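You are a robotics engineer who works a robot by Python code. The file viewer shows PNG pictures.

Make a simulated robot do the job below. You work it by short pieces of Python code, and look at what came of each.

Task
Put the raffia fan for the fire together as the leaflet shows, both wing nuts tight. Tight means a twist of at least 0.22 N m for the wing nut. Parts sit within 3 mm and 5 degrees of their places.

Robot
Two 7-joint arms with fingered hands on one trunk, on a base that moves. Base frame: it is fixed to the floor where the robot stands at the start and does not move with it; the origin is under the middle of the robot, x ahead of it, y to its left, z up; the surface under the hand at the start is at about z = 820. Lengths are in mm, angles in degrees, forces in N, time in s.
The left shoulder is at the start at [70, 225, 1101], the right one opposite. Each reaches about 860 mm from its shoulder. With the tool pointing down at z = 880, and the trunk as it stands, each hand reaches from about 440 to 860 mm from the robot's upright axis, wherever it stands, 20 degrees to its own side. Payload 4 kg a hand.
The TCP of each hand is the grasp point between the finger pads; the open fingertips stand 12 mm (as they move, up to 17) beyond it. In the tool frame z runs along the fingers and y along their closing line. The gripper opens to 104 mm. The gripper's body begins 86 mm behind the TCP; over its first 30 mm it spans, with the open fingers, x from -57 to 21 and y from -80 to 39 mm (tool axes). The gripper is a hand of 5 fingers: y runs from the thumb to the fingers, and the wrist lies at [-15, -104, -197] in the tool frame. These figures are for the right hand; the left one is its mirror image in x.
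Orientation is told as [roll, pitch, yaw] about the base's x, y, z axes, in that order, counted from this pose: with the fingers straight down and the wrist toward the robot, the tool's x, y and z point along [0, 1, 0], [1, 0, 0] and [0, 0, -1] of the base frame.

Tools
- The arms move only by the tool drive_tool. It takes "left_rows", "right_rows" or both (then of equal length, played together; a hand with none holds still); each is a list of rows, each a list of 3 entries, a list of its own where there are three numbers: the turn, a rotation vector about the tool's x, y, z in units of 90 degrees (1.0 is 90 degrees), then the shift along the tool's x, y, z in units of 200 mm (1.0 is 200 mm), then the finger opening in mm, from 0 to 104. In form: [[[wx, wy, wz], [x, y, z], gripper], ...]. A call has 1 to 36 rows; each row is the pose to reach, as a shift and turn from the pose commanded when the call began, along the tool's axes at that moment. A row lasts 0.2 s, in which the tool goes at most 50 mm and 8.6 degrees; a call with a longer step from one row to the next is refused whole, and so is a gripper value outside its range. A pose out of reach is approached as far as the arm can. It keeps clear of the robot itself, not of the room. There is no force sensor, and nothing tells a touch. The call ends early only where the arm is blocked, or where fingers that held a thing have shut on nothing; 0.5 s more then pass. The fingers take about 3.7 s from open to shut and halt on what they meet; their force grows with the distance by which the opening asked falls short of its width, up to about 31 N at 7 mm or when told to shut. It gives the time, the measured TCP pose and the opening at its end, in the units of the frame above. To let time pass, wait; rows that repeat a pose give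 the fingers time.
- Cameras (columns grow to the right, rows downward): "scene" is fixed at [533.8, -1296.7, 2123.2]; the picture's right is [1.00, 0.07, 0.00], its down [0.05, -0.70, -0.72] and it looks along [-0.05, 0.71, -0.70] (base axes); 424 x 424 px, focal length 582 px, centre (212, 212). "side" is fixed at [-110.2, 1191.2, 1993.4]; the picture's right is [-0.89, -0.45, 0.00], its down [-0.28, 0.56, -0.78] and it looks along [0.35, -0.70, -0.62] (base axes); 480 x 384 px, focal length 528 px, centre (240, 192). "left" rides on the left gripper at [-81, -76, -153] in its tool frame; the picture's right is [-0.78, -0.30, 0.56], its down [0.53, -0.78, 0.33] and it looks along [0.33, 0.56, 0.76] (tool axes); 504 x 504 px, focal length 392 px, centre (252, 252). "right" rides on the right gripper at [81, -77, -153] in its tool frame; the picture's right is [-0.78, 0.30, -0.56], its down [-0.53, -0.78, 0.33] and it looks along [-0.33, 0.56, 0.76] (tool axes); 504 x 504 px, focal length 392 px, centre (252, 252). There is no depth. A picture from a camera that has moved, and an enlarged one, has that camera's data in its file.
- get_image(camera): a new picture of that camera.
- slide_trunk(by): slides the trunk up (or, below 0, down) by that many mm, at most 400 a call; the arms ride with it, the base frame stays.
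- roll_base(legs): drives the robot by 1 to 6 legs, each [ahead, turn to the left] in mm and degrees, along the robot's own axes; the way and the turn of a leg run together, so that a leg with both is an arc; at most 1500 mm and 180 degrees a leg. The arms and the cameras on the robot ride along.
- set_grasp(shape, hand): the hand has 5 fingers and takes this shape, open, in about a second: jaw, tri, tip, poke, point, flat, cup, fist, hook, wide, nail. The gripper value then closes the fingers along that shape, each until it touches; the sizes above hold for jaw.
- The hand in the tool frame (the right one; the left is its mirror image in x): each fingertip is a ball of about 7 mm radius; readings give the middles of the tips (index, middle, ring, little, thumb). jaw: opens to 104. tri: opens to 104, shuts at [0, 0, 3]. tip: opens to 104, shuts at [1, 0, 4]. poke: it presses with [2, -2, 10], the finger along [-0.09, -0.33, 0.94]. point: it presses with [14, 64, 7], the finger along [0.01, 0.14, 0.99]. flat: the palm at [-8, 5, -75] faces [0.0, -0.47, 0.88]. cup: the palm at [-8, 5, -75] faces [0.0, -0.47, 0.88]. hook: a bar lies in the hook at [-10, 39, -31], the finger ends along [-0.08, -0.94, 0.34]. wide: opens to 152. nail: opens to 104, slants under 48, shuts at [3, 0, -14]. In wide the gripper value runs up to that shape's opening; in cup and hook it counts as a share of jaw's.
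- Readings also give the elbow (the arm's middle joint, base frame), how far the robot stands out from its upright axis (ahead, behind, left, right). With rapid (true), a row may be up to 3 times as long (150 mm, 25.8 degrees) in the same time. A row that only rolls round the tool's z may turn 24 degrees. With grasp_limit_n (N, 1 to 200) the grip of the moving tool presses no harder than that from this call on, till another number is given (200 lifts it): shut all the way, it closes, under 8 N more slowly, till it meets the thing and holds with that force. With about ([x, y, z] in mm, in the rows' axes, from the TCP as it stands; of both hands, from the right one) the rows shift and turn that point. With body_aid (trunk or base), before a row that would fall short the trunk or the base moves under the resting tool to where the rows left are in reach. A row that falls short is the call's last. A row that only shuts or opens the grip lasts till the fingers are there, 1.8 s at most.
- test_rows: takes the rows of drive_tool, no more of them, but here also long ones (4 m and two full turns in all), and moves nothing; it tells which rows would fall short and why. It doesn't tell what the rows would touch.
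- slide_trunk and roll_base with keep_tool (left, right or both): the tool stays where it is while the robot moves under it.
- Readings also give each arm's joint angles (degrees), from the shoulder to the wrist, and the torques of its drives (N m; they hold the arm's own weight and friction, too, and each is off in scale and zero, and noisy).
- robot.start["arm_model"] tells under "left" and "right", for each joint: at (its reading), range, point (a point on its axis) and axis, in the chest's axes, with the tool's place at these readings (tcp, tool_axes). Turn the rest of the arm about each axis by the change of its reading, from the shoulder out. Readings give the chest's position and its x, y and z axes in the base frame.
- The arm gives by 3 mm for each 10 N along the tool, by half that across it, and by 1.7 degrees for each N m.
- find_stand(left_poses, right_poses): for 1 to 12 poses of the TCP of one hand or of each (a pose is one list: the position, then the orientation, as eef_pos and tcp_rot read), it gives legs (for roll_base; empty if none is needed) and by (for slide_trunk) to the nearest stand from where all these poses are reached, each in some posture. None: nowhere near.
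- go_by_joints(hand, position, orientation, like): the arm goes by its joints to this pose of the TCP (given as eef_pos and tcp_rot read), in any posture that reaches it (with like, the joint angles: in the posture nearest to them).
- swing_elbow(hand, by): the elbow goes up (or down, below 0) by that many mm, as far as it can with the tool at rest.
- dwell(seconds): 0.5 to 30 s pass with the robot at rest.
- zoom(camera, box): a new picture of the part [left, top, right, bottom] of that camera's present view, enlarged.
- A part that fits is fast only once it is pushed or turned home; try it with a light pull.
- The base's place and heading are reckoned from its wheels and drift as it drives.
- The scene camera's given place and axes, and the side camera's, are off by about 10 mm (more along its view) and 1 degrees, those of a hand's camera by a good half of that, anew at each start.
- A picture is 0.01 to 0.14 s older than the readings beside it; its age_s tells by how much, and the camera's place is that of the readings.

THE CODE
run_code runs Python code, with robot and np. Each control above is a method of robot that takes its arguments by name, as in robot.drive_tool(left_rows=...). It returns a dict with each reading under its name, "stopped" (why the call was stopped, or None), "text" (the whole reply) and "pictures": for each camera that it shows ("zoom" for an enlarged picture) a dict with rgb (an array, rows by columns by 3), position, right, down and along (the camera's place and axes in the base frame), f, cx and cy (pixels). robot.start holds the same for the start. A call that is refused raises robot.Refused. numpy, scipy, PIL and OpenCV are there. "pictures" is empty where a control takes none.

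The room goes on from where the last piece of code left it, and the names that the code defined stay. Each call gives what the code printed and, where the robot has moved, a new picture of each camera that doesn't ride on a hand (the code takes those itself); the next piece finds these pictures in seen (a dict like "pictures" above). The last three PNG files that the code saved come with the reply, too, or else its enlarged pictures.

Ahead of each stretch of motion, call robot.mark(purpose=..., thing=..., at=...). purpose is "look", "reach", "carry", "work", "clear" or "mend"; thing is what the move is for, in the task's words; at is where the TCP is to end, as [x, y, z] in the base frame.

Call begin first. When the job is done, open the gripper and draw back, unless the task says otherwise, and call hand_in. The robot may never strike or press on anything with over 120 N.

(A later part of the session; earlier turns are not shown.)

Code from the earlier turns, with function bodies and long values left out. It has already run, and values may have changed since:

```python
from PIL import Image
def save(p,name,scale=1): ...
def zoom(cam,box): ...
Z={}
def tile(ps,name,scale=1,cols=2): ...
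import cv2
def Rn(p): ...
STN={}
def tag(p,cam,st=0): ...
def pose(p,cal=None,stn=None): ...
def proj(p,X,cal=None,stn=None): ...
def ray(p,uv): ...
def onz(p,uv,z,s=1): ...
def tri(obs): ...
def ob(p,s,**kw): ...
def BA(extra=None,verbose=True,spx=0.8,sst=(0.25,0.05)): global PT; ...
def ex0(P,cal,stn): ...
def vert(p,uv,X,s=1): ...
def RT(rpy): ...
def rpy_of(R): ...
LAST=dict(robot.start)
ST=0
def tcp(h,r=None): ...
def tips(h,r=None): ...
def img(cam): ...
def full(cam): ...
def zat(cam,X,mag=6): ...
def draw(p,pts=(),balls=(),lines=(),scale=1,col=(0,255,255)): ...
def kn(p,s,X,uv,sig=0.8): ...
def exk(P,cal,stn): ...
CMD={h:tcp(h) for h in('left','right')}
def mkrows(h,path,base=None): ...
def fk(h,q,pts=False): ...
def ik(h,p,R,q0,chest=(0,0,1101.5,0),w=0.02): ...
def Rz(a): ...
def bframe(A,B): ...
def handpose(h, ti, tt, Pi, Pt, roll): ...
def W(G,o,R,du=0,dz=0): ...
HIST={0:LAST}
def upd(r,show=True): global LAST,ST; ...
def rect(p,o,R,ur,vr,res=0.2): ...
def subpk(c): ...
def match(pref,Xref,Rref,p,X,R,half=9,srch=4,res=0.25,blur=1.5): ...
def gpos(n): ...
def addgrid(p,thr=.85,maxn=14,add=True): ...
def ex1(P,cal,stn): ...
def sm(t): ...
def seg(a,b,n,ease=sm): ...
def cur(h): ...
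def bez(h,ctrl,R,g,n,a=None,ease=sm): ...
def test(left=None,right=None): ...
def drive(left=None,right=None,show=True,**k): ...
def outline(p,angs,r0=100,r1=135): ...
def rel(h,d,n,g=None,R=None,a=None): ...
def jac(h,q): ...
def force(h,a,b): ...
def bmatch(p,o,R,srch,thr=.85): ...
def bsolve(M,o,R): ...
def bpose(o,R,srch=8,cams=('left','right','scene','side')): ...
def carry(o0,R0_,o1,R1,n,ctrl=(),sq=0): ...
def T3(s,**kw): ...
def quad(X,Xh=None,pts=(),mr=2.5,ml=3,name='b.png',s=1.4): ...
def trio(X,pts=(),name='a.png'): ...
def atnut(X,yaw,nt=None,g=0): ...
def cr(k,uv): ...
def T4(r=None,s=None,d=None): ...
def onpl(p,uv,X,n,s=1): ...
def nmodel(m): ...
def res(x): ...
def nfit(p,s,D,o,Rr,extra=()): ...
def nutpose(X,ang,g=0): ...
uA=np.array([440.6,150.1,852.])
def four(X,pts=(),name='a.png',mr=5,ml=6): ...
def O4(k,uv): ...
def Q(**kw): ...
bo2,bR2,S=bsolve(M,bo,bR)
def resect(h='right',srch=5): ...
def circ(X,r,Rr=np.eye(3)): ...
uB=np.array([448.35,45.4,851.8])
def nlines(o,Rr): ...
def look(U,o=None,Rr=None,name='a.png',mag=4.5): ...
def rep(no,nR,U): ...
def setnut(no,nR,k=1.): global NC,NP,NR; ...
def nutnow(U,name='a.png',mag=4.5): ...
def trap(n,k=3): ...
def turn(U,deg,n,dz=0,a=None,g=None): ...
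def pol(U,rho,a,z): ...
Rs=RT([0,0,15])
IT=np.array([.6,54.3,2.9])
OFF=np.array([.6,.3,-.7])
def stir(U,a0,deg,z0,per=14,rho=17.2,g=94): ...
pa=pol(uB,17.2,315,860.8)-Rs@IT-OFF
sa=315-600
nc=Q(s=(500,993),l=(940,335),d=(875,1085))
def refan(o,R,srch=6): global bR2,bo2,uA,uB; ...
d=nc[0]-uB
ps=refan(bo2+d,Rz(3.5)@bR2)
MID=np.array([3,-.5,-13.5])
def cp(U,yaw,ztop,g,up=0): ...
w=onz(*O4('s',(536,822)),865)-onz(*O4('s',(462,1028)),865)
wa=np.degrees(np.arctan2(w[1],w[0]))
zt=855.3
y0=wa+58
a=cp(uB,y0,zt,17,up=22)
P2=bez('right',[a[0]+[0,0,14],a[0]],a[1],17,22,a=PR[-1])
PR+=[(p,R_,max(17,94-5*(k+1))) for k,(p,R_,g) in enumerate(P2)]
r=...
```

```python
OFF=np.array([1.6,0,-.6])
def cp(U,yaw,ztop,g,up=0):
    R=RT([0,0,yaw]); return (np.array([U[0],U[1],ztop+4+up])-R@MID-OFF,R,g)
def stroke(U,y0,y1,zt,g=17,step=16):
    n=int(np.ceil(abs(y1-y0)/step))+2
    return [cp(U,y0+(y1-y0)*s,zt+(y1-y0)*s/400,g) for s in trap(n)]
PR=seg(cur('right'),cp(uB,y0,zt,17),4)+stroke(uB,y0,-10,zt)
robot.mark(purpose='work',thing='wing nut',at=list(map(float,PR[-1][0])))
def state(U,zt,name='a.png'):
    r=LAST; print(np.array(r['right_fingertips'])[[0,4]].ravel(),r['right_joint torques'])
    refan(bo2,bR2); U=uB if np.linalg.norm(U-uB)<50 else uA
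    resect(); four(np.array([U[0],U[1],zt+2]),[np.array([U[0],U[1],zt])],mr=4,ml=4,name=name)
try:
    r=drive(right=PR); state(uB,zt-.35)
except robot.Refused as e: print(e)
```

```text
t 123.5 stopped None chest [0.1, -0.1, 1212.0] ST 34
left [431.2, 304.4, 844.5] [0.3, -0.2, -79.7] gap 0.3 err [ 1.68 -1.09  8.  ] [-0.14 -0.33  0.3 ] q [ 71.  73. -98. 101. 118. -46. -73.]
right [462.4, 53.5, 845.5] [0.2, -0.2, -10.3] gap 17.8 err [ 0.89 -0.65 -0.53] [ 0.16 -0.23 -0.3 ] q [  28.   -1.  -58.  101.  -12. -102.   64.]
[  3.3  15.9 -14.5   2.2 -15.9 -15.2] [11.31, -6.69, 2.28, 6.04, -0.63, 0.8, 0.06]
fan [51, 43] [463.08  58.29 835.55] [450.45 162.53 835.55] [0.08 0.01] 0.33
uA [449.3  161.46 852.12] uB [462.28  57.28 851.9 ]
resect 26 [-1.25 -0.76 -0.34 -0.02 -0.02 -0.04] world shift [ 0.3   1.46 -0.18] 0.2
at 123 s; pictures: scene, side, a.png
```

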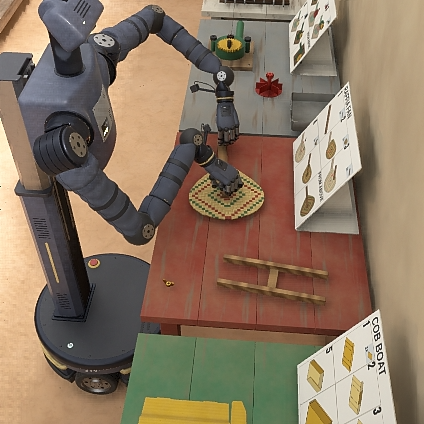

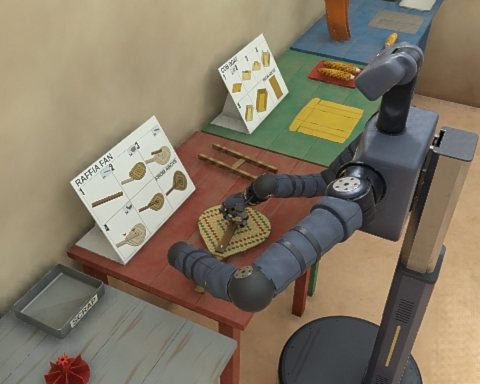

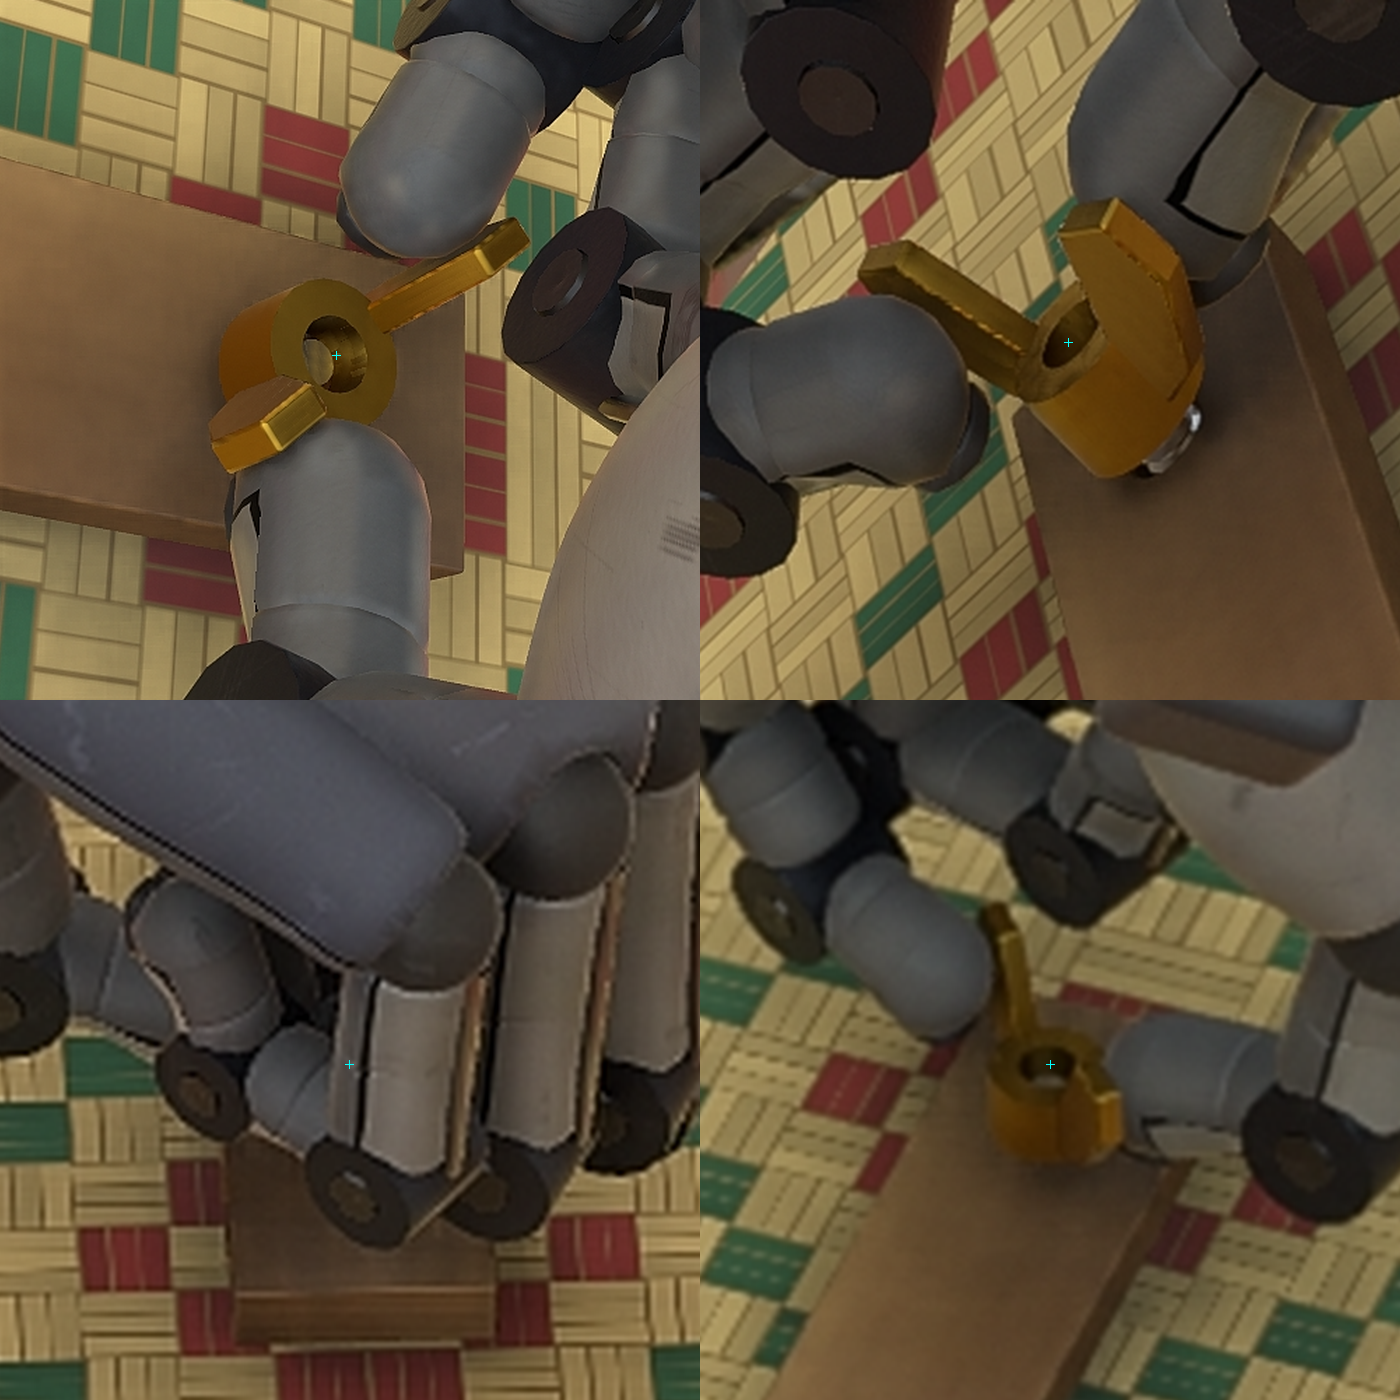

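```python
def brass(p):
    im=cv2.GaussianBlur(np.asarray(p['rgb']).astype(np.float32),(0,0),1)+1
    return (im[...,2]/im[...,0]<.27)&(im[...,1]/im[...,0]>.42)
def nsil(p,o,ang):
    H,Wd=p['rgb'].shape[:2]; m=np.zeros((H,Wd),np.uint8); Rr=Rz(ang)
    parts=[circ(o,6.5)+circ(o-[0,0,8],6.5)]
    for s in(1,-1): parts.append([o+Rr@[s*x,t,z] for x,z in[(16.8,9.9),(11,9.9),(5.6,0),(5.6,-6.3),(11.8,-4.3),(18,4.1)] for t in(1.3,-1.3)])
    for P in parts: cv2.fillConvexPoly(m,cv2.convexHull(((proj(p,np.array(P))-.5)*16).astype(np.int32)),1,shift=4)
    return m>0
def wing(U,zt,guess):
    p=Z['r']; b=brass(p); o=np.array([U[0],U[1],zt]); sc=lambda a,dz:(nsil(p,o+[0,0,dz],a)&b).sum()
    a=max(np.arange(guess-90,guess+90,4),key=lambda a:sc(a,0)); dz=0
    for _ in range(2):
        a=max(np.arange(a-4,a+4.1,.5),key=lambda a:sc(a,dz)); dz=max(np.arange(-1.5,1.51,.1),key=lambda d:sc(a,d))
    print('wing',a,'top',round(zt+dz,2),'cover',round(sc(a,dz)/nsil(p,o+[0,0,dz],a).sum(),2)); return a,zt+dz
def back(U,ya,yb,zt,g=17,up=21):
    P=[cp(U,ya+d,zt,g,u) for d,u in((5,2),(13,11),(21,up))]
    n=int(np.ceil((yb-ya-29)/21))+1
    P+=[cp(U,ya+21+(yb-8-ya-21)*s,zt,g,up) for s in trap(n,2)]
    return P+[cp(U,yb+d,zt,g,u) for d,u in((-1,up-3),(0,9),(0,0))]
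wa,z_=wing(uB,854.9,-43); zt=854.9
for k in range(2):
    y0=wa+180+54; PR=back(uB,-10,y0,zt)+stroke(uB,y0,-10,zt); print(len(PR))
    robot.mark(purpose='work',thing='wing nut',at=list(map(float,PR[-1][0])))
    old=uB.copy(); r=drive(right=PR); zt-=.5; state(uB,zt,name='ab'[k]+'.png'); wa,z_=wing(uB,zt,-43)
    if r['stopped'] or abs(wa+43)>7 or np.linalg.norm(old-uB)>2.5 or abs(z_-zt)>.45: break
```

```text
wing -40.0 top 854.7 cover 0.76
31
t 129.9 stopped None chest [0.1, 0.1, 1212.3] ST 35
left [430.9, 304.4, 844.5] [0.2, -0.4, -79.7] gap 0.3 err [ 1.38 -1.09  8.  ] [-0.36 -0.27  0.3 ] q [ 71.  73. -98. 101. 118. -46. -73.]
right [460.4, 53.3, 845.8] [0.6, 0.0, -10.0] gap 17.1 err [-0.25 -0.94  0.31] [ 0.59 -0.1  -0.  ] q [  49.    8.  -79.  102.   12. -102.   89.]
[  3.3  15.9 -14.5   2.2 -15.9 -15.2] [12.19, -4.59, 4.41, 4.31, -0.75, 0.44, 0.1]
fan [51, 43] [461.17  58.24 835.5 ] [449.22 162.56 835.5 ] [0.07 0.01] 0.38
uA [448.06 161.49 852.07] uB [460.36  57.23 851.85]
resect 26 [ 0.46  0.18 -1.2  -0.12 -0.14 -0.13] world shift [-0.67  0.05  1.11] 0.27
wing -41.0 top 854.2 cover 0.76
31
t 136.6 stopped None chest [-1.1, -1.2, 1211.0] ST 36
left [432.8, 304.3, 843.5] [0.3, -0.3, -79.8] gap 0.3 err [ 3.28 -1.19  7.  ] [-0.24 -0.35  0.2 ] q [ 71.  74. -98. 101. 118. -46. -73.]
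right [457.5, 53.4, 845.6] [0.7, -0.4, -10.2] gap 16.5 err [-1.24 -0.79  0.61] [ 0.62 -0.52 -0.2 ] q [  52.    8.  -83.  102.   15. -101.   92.]
[  2.1  16.1 -13.4   2.2 -15.9 -15.2] [12.96, -4.77, 4.91, 4.12, -0.86, 0.51, 0.1]
fan [48, 42] [459.36  58.04 835.53] [448.1  162.43 835.52] [0.08 0.01] 0.34
uA [446.94 161.38 852.09] uB [458.55  57.04 851.88]
resect 26 [-0.91 -0.77 -1.4  -0.08 -0.06  0.01] world shift [-0.17  1.63  0.83] 0.24
wing -40.5 top 853.7 cover 0.76
at 137 s; pictures: scene, side, a.png, b.png
```

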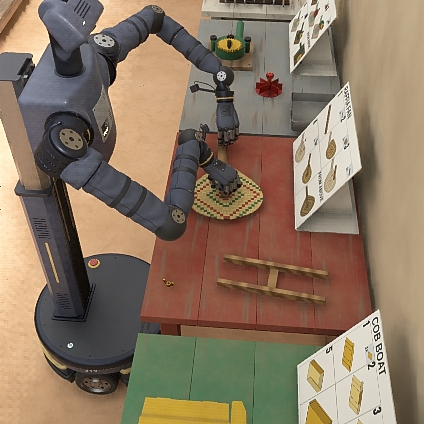

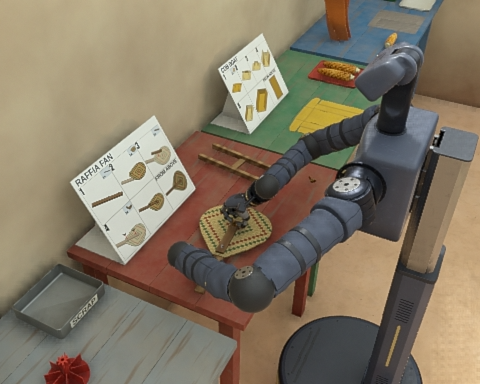

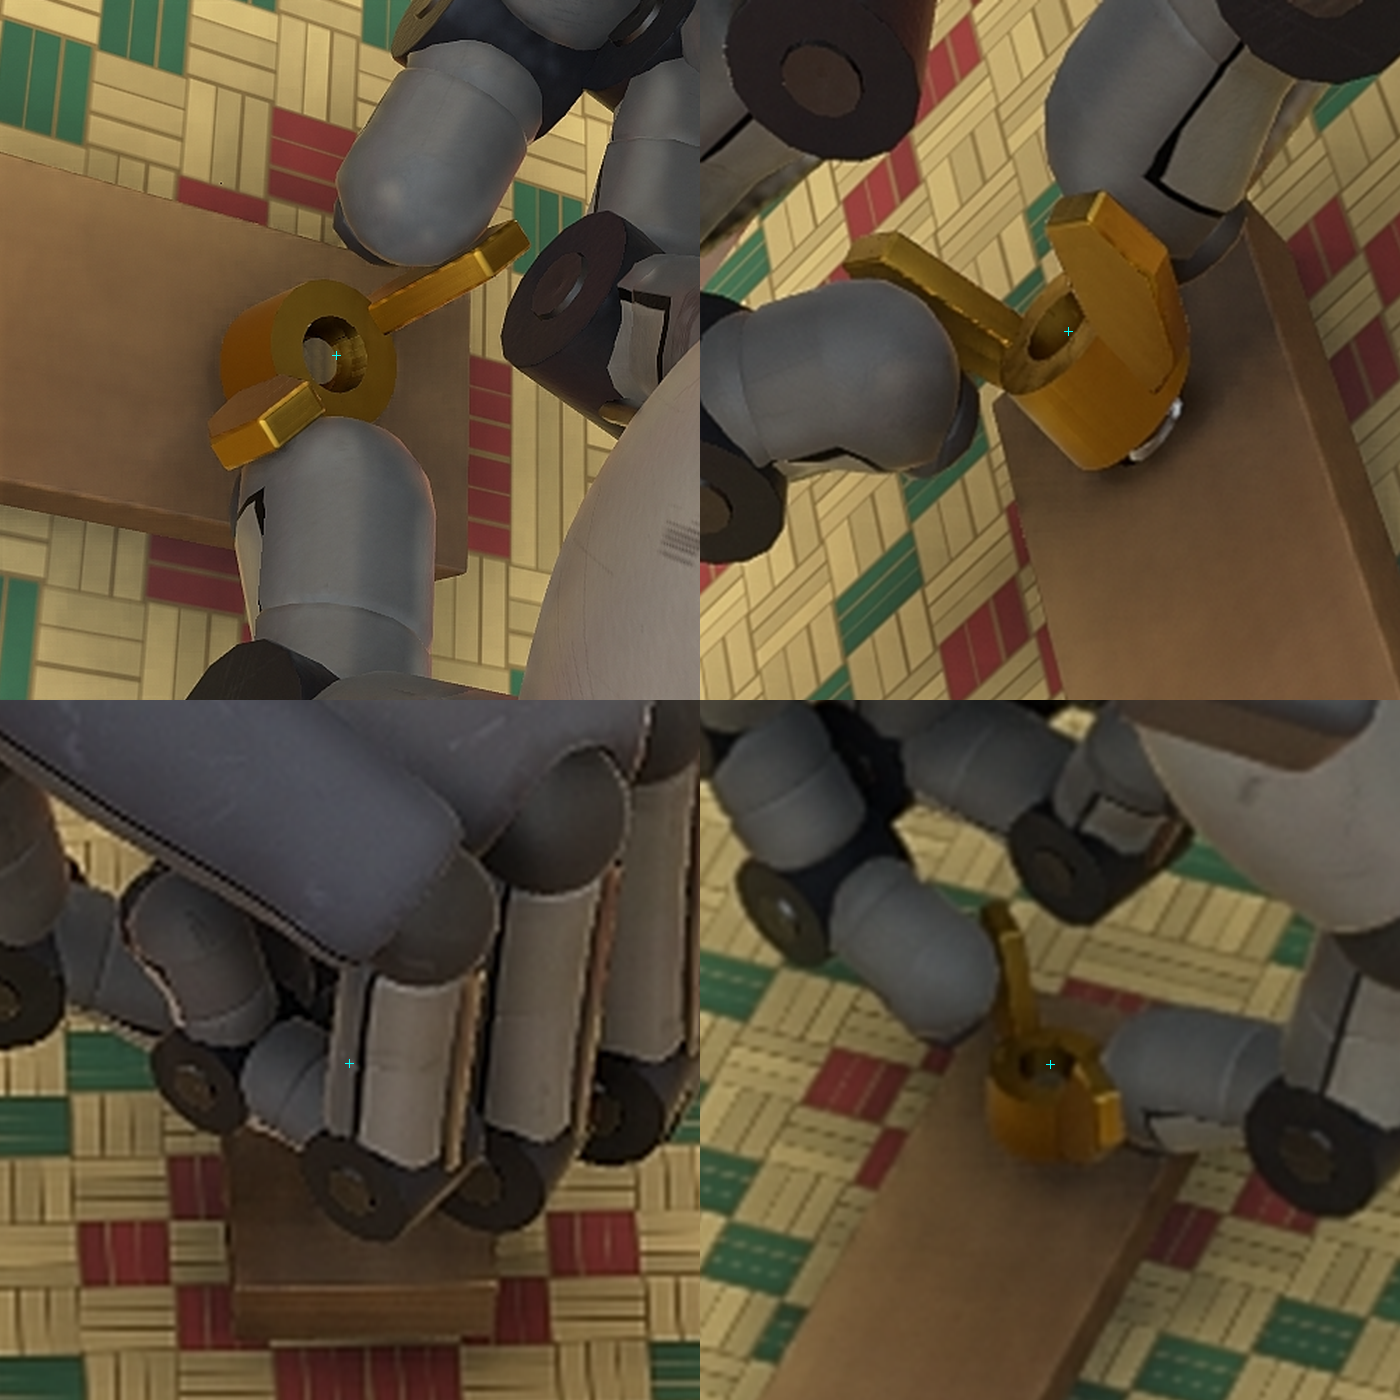

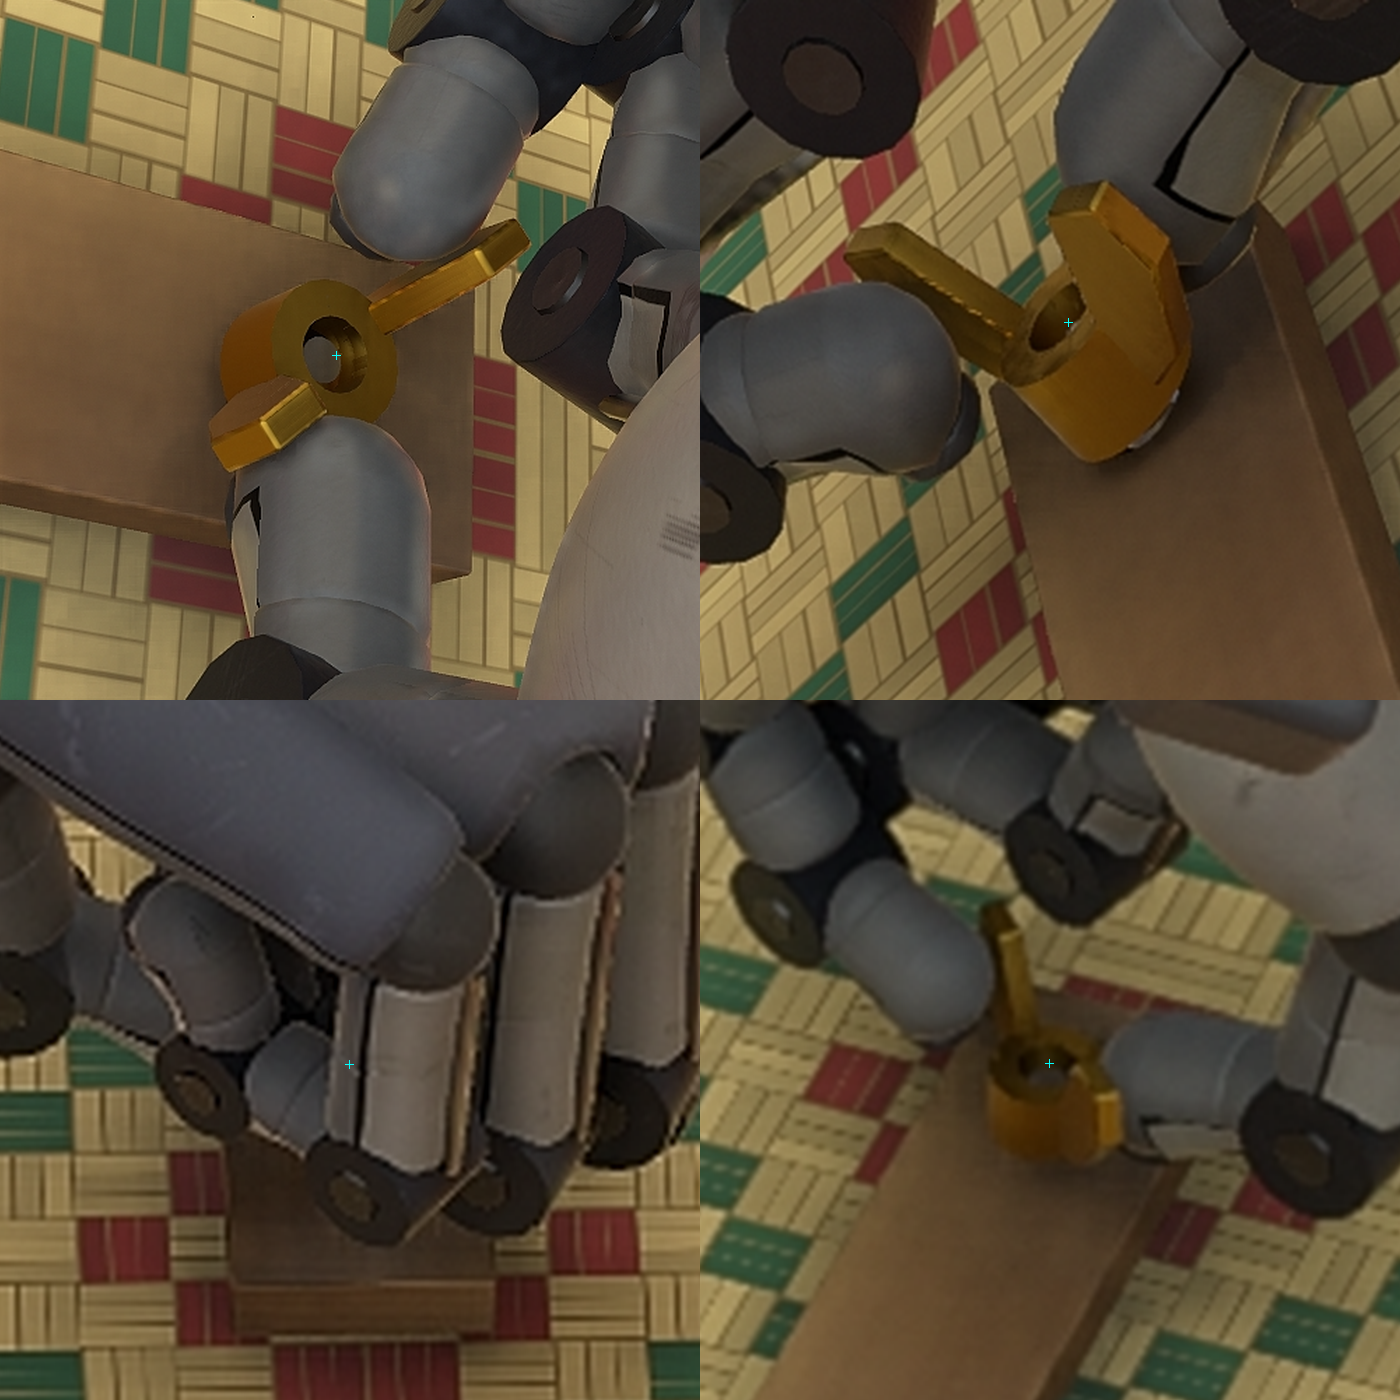

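```python
OFF=np.array([.2,-.1,0]); zt=853.7
def cycle(which,name='a.png',yend=-10):
    global wa,zt
    U=(uB if which=='B' else uA).copy(); ynow=rpy_of(CMD['right'][1])[2]
    y0=wa+180+54; PR=back(U,ynow,y0,zt)+stroke(U,y0,yend,zt)
    robot.mark(purpose='work',thing='wing nut',at=list(map(float,PR[-1][0])))
    r=drive(right=PR); zt-=(wa+180-(yend-30.5))/360; state(U,zt,name=name); U2=uB if which=='B' else uA
    wa,z_=wing(U2,zt,yend-30.5)
    return not(r['stopped'] or abs(wa-yend+30.5)>5 or np.linalg.norm(U2-U)>2.5 or abs(z_-zt)>.35)
for k in range(3):
    if not cycle('B'): break
Z['k']=zat('right',[uB[0],uB[1],zt],6); Image.fromarray(draw(Z['k'],lines=[circ(uB,2)],scale=2.5)).save('b.png')
```

```text
t 143.3 stopped None chest [-1.1, -1.1, 1211.3] ST 37
left [432.8, 304.5, 843.6] [0.3, -0.3, -79.8] gap 0.3 err [ 3.28 -0.99  7.1 ] [-0.24 -0.35  0.2 ] q [ 71.  74. -98. 101. 118. -46. -73.]
right [457.9, 53.6, 842.5] [0.5, -0.1, -10.1] gap 16.7 err [-0.42 -0.49 -1.19] [ 0.47 -0.19 -0.1 ] q [  54.    8.  -86.  102.   18. -100.   95.]
[  2.1  16.1 -13.4   2.2 -15.9 -15.2] [13.31, -4.55, 5.83, 3.89, -0.89, 0.51, 0.15]
fan [49, 40] [459.33  58.18 835.53] [448.1  162.58 835.53] [0.08 0.01] 0.35
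uA [446.93 161.52 852.1 ] uB [458.52  57.18 851.88]
resect 26 [ 0.34 -0.06 -0.4  -0.02  0.01 -0.07] world shift [-0.09 -0.09  0.51] 0.13
wing -41.5 top 853.2 cover 0.76
t 150.1 stopped None chest [-0.2, -1.0, 1211.9] ST 38
left [432.7, 304.5, 843.5] [0.3, -0.3, -79.8] gap 0.3 err [ 3.18 -0.99  7.  ] [-0.24 -0.35  0.2 ] q [ 71.  73. -98. 101. 118. -46. -73.]
right [455.9, 53.7, 843.8] [0.5, 0.1, -9.9] gap 17.0 err [-2.4  -0.54  0.61] [0.51 0.01 0.1 ] q [ 57.   9. -89. 102.  21. -99.  98.]
[  2.1  16.1 -13.4   2.7 -15.6 -15.7] [13.43, -4.63, 6.22, 3.48, -1.02, 0.49, 0.14]
fan [44, 41] [458.03  58.21 835.52] [447.32 162.66 835.52] [0.08 0.01] 0.37
uA [446.14 161.61 852.08] uB [457.21  57.21 851.87]
resect 26 [ 0.46 -0.27 -0.94 -0.1   0.   -0.02] world shift [-0.16  0.13  1.06] 0.18
wing -41.0 top 852.7 cover 0.75
t 156.9 stopped None chest [-0.1, -1.0, 1211.7] ST 39
left [432.9, 304.6, 843.5] [0.3, -0.3, -79.8] gap 0.3 err [ 3.38 -0.89  7.  ] [-0.24 -0.35  0.2 ] q [ 71.  73. -98. 101. 118. -46. -73.]
right [457.0, 54.6, 842.4] [0.2, -0.1, -9.8] gap 16.8 err [ 0.02  0.33 -0.3 ] [ 0.18 -0.13  0.2 ] q [  56.    8.  -87.  102.   19. -100.   97.]
[  2.1  16.1 -13.4   2.1 -15.8 -16. ] [13.39, -3.65, 6.07, 3.87, -0.77, 0.53, 0.16]
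fan [44, 40] [458.49  58.5  835.48] [447.64 162.94 835.46] [0.07 0.02] 0.38
uA [446.46 161.89 852.03] uB [457.68  57.5  851.83]
resect 26 [ 0.09  0.27 -0.65 -0.05  0.04 -0.09] world shift [-0.54  0.09  0.45] 0.16
wing -42.0 top 852.1 cover 0.75
at 157 s; pictures: scene, side, a.png, b.png
```

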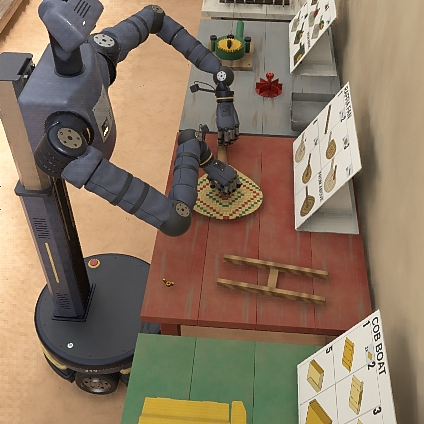

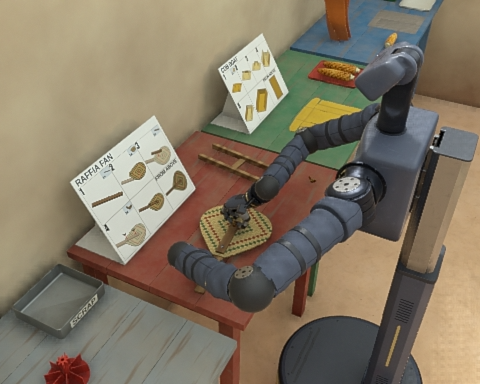

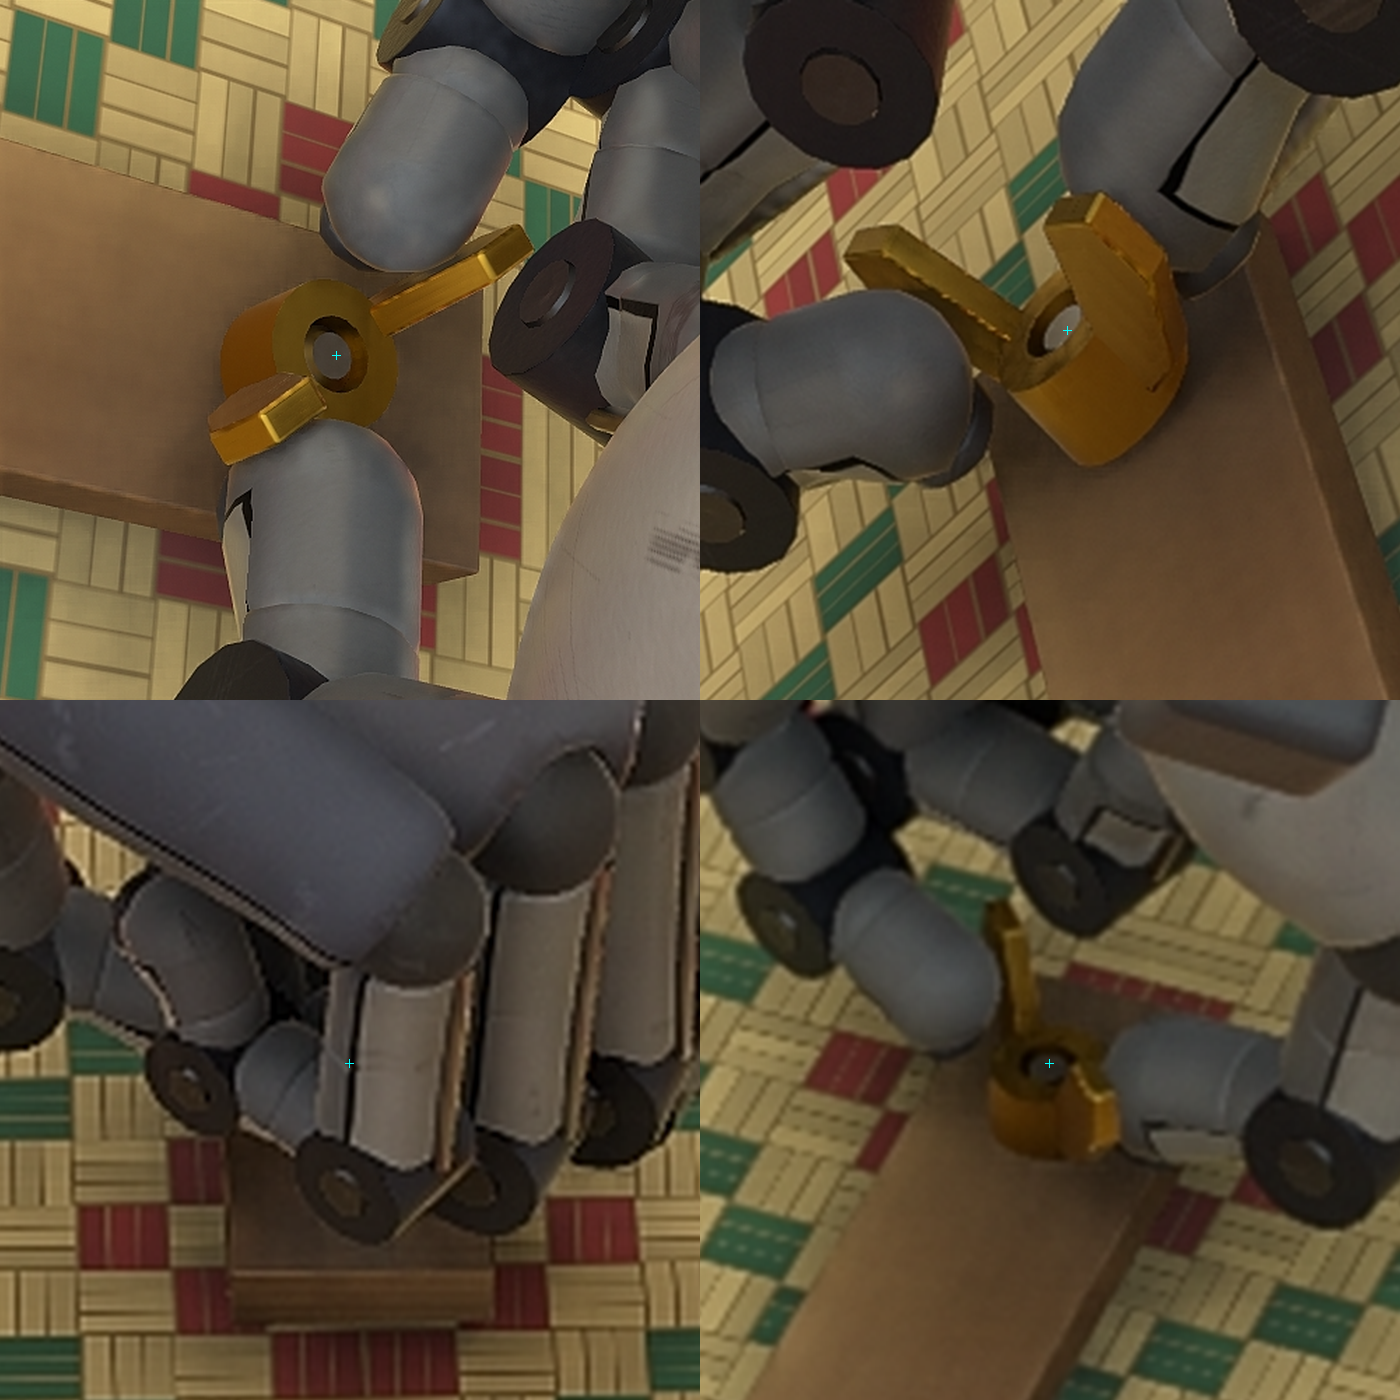

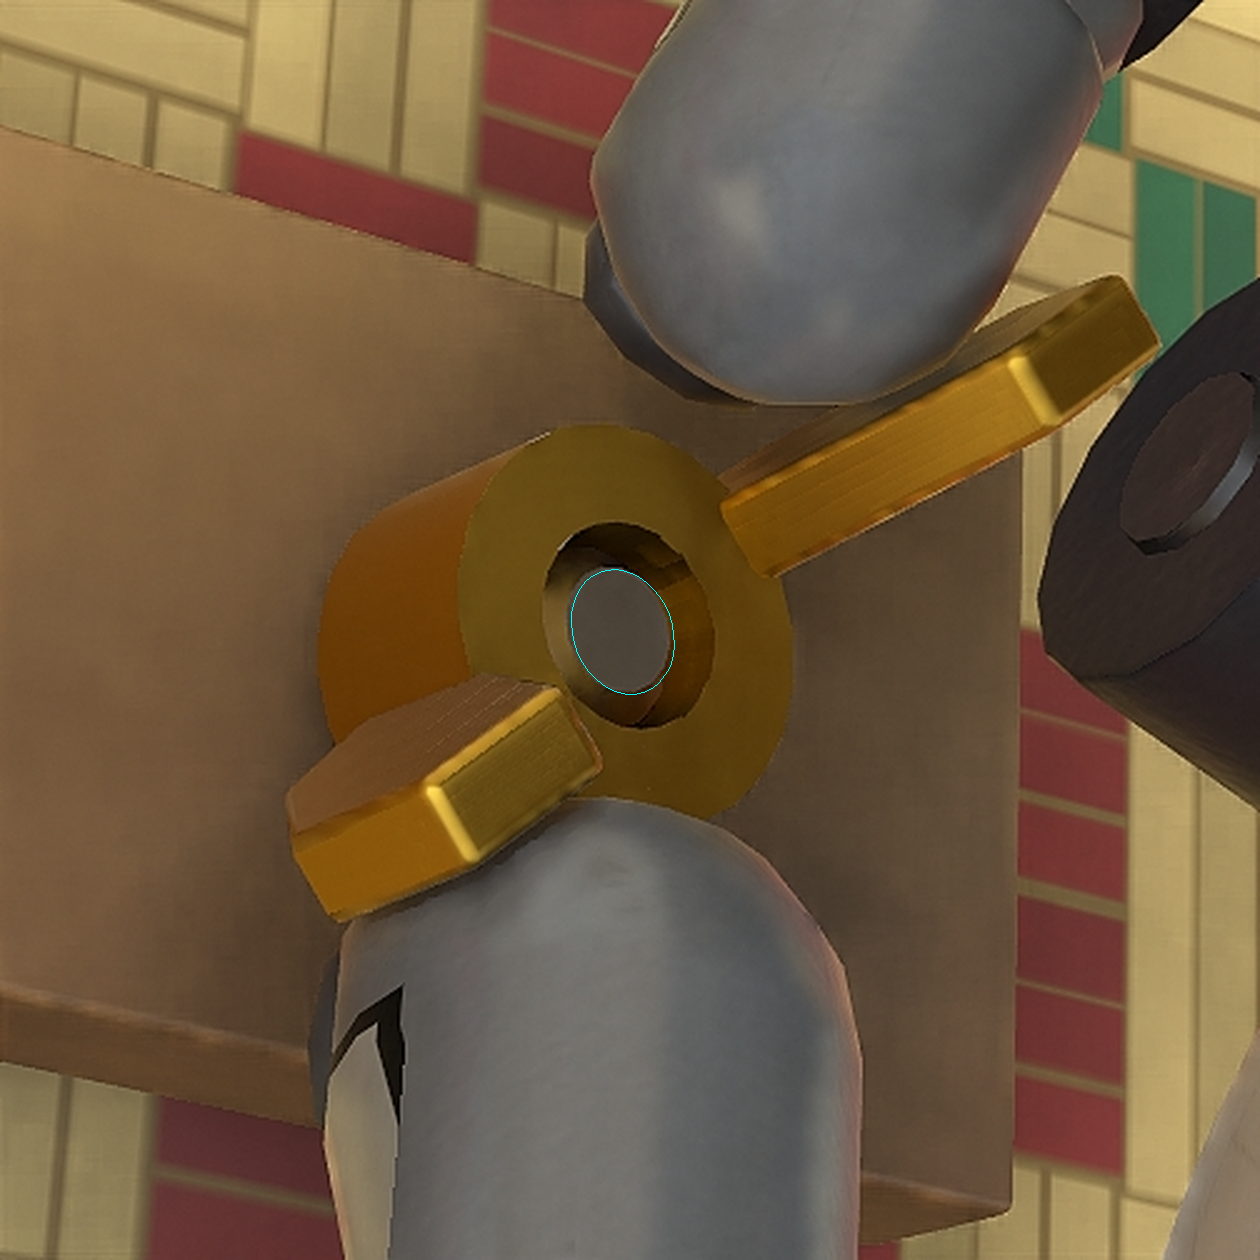

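```python
def wrench(h,r):
    J=jac(h,r[h+'_joint angles']); return J
FB=[225,240,365,380]
def fimg(): return np.asarray(zoom('right',FB)['rgb']).astype(np.uint8)
def fmask(im):
    x=cv2.GaussianBlur(im.astype(np.float32),(0,0),1.2)+1; return np.clip((x[...,2]/x[...,0]-.6)/.3,0,1).astype(np.float32)
F0=fimg(); Image.fromarray(F0).resize((1008,1008)).save('b.png')
def quick(which,name='a.png'):
    global wa
    U=uB if which=='B' else uA; state(U,zt,name=name); U=uB if which=='B' else uA
    y=rpy_of(CMD['right'][1])[2]; y=y+360 if y<-90 else y
    wa,z_=wing(U,zt,y-31); fa=np.degrees(np.arctan2(bR2[1,1],bR2[0,1]))
    print('hand',round(y,1),'lead',round(y-wa,1),'wing vs fan',round(wa-fa,1),'Jz',jac('right',LAST['right_joint angles'])[5]); return y-wa
y0=wa+180+54; PR=back(uB,-10,y0,852.1)+stroke(uB,y0,50,852.1)
robot.mark(purpose='work',thing='wing nut',at=list(map(float,PR[-1][0])))
r=drive(right=PR,grasp_limit_n=20); zt=851.8; quick('B')
Z['k']=zat('right',[uB[0],uB[1],zt],6); tile([F0,fimg(),Z['k']],'b.png',1.3,cols=3)
```

```text
t 163.2 stopped None chest [-0.2, -1.1, 1211.8] ST 40
left [432.6, 304.5, 843.4] [0.3, -0.3, -79.8] gap 0.3 err [ 3.08 -0.99  6.9 ] [-0.24 -0.35  0.2 ] q [ 71.  73. -98. 101. 118. -46. -73.]
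right [459.5, 57.0, 842.0] [0.0, -0.6, 49.9] gap 18.0 err [-0.59  0.94 -0.25] [ 0.46 -0.39 -0.1 ] q [ 65.  23. -93. 105.  40. -54.  43.]
[  3.3  15.6 -13.8   2.9 -18.2 -14.4] [14.53, -2.41, 7.15, 3.02, -0.37, 1.11, 0.1]
fan [35, 41] [456.07  58.25 835.49] [446.1  162.78 835.43] [0.06 0.03] 0.36
uA [444.91 161.75 852.  ] uB [455.24  57.27 851.84]
resect 21 [-0.17  0.24 -0.49 -0.   -0.02 -0.01] world shift [-0.46 -0.29  0.2 ] 0.1
wing 20.0 top 852.0 cover 0.81
hand 50.0 lead 30.0 wing vs fan 14.5 Jz [ 0.   -0.91 -0.38  0.9  -0.11  0.42 -0.79]
at 163 s; pictures: scene, side, a.png, b.png
```

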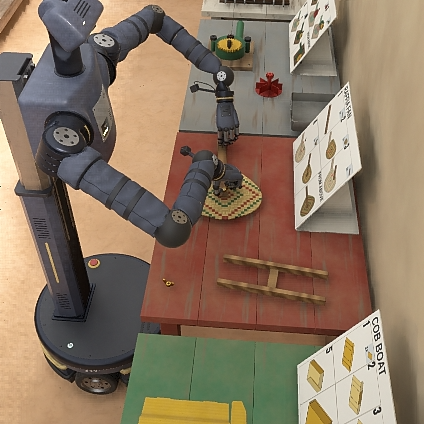

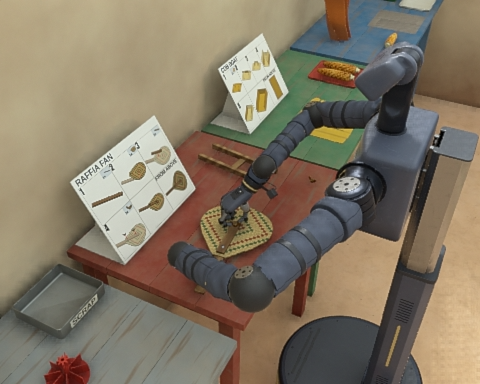

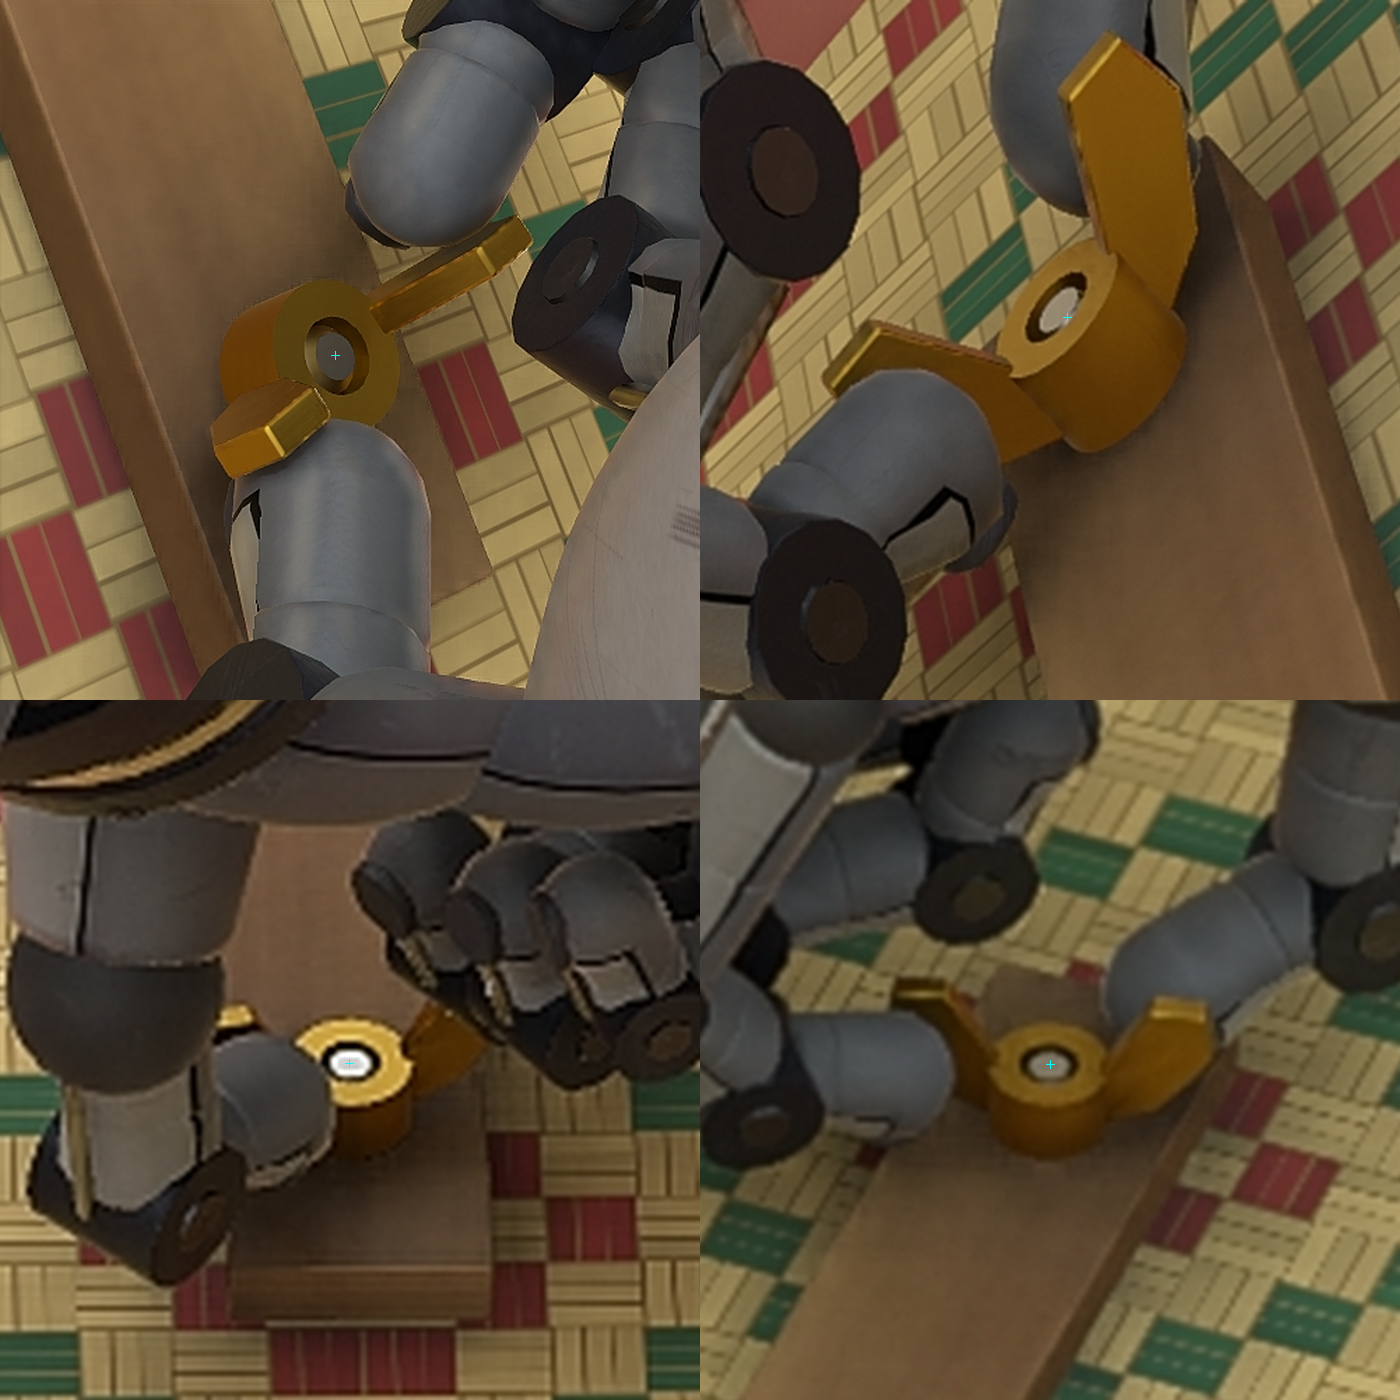

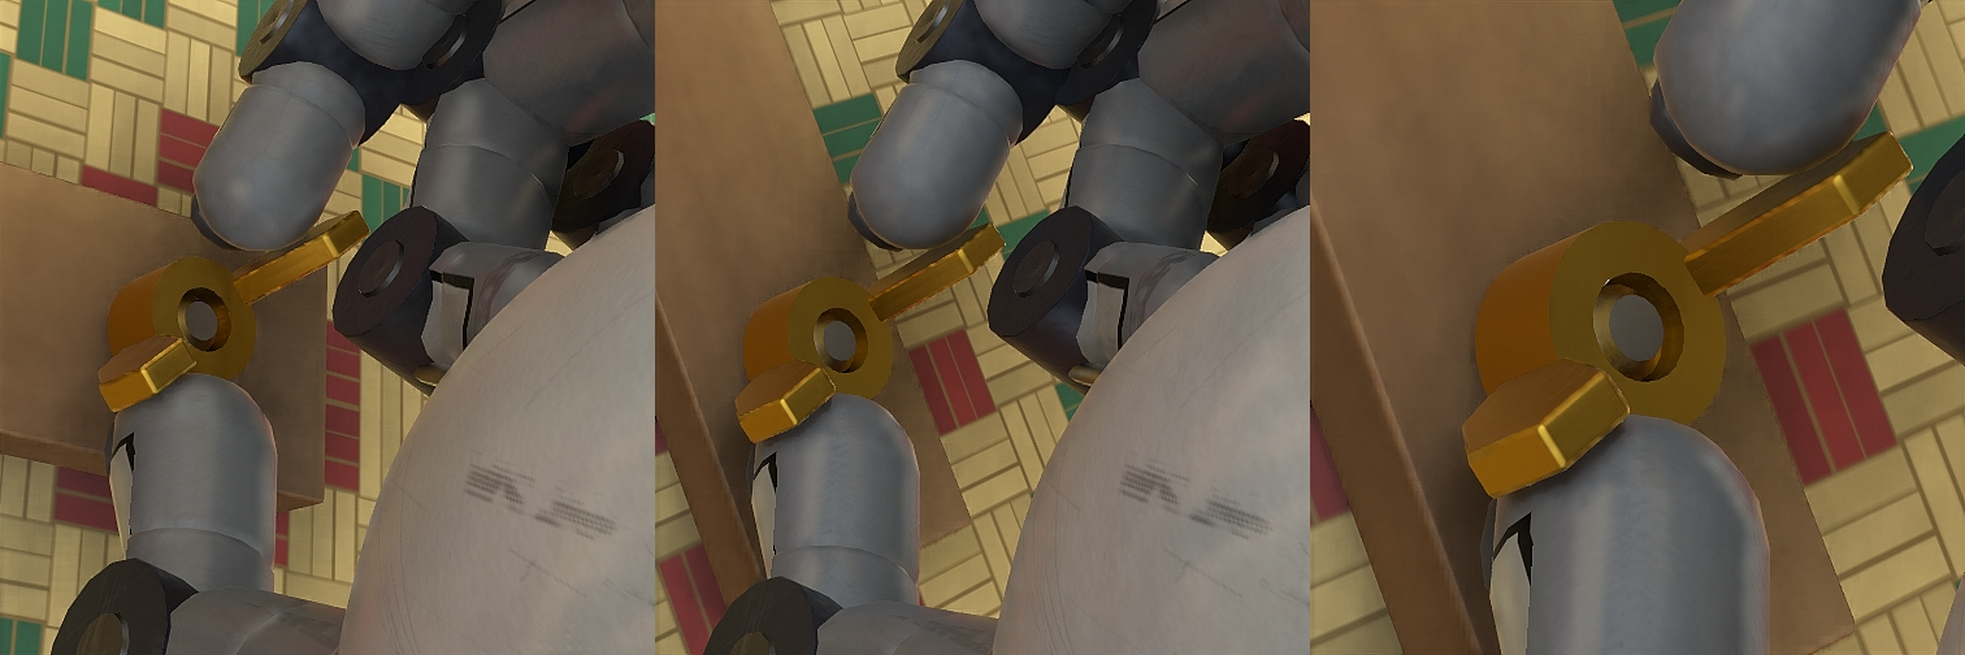

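```python
def step(which,deg,g=17):
    global zt
    U=(uB if which=='B' else uA).copy(); y=rpy_of(CMD['right'][1])[2]; y=y+360 if y<-90 else y
    PR=seg(cur('right'),cp(U,y-deg,max(zt,851.8),g),int(np.ceil(abs(deg)/6.8)),ease=lambda t:t)
    robot.mark(purpose='work',thing='wing nut',at=list(map(float,PR[-1][0])))
    r=drive(right=PR); zt-=deg/360; return quick(which)
for k in range(3):
    lead=step('B',20)
    if lead<27 or LAST['right_joint torques'][6]>.22: break
Z['k']=zat('right',[uB[0],uB[1],zt],6); tile([F0,fimg(),Z['k']],'b.png',1.3,cols=3)
```

```text
t 164.3 stopped None chest [-0.3, -0.9, 1211.5] ST 41
left [432.5, 304.5, 843.4] [0.2, -0.3, -79.8] gap 0.3 err [ 2.98 -0.99  6.9 ] [-0.26 -0.25  0.2 ] q [ 71.  74. -98. 101. 118. -46. -73.]
right [456.3, 53.6, 842.1] [0.0, -0.7, 29.9] gap 17.1 err [-0.68 -1.42 -0.2 ] [ 0.35 -0.61 -0.1 ] q [ 61.  20. -91. 108.  27. -70.  65.]
[  3.3  15.6 -13.8   2.1 -16.  -15.9] [14.44, -3.12, 6.54, 4.37, -0.69, 1.0, 0.18]
fan [41, 43] [455.    58.25 835.5 ] [445.45 162.82 835.46] [0.06 0.03] 0.34
uA [444.26 161.79 852.03] uB [454.17  57.27 851.85]
resect 23 [ 1.   -1.02 -1.01 -0.03  0.01  0.05] world shift [0.38 0.35 1.67] 0.25
wing -1.0000000000000142 top 851.84 cover 0.8
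hand 30.0 lead 31.0 wing vs fan -6.2 Jz [ 0.   -0.87 -0.46  0.87 -0.03  0.55 -0.79]
t 165.4 stopped None chest [-0.7, -0.7, 1211.6] ST 42
left [432.5, 304.7, 843.4] [0.3, -0.3, -79.8] gap 0.3 err [ 2.98 -0.79  6.9 ] [-0.24 -0.35  0.2 ] q [ 71.  74. -98. 101. 118. -46. -73.]
right [453.1, 54.7, 842.8] [0.4, -0.4, 9.9] gap 16.4 err [-1.88  0.2   0.5 ] [ 0.46 -0.32 -0.1 ] q [ 57.  14. -88. 107.  20. -87.  81.]
[  3.3  15.6 -13.8   2.7 -15.4 -14.9] [13.31, -3.37, 5.84, 3.38, -0.82, 0.51, 0.08]
fan [42, 39] [455.26  58.36 835.55] [445.6  162.91 835.51] [0.07 0.03] 0.35
uA [444.41 161.88 852.08] uB [454.43  57.37 851.9 ]
resect 24 [-1.94 -0.46  0.36 -0.12 -0.03  0.06] world shift [-0.29  1.61 -1.19] 0.33
wing -30.000000000000014 top 851.79 cover 0.7
hand 10.0 lead 40.0 wing vs fan -35.3 Jz [ 0.   -0.83 -0.53  0.84  0.05  0.6  -0.79]
t 166.5 stopped None chest [-0.6, -0.6, 1211.9] ST 43
left [432.6, 304.7, 843.4] [0.3, -0.3, -79.8] gap 0.3 err [ 3.08 -0.79  6.9 ] [-0.24 -0.35  0.2 ] q [ 71.  74. -98. 101. 118. -46. -73.]
right [452.5, 56.5, 842.8] [0.3, -0.1, -9.9] gap 17.1 err [-1.7   2.07  0.5 ] [ 0.28 -0.15  0.1 ] q [  53.    8.  -85.  102.   17. -101.   95.]
[  3.3  15.6 -13.8   2.8 -16.2 -14.4] [12.94, -4.2, 5.16, 3.54, -0.76, 0.2, -0.01]
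fan [50, 40] [455.95  58.41 835.55] [446.04 162.95 835.54] [0.08 0.01] 0.34
uA [444.86 161.91 852.11] uB [455.12  57.42 851.9 ]
resect 26 [-0.4  -1.35 -1.03 -0.06  0.01 -0.07] world shift [0.58 1.29 1.02] 0.24
wing -41.5 top 851.63 cover 0.72
hand -10.0 lead 31.5 wing vs fan -46.9 Jz [ 0.   -0.8  -0.59  0.81  0.11  0.6  -0.8 ]
at 166 s; pictures: scene, side, a.png, b.png
```

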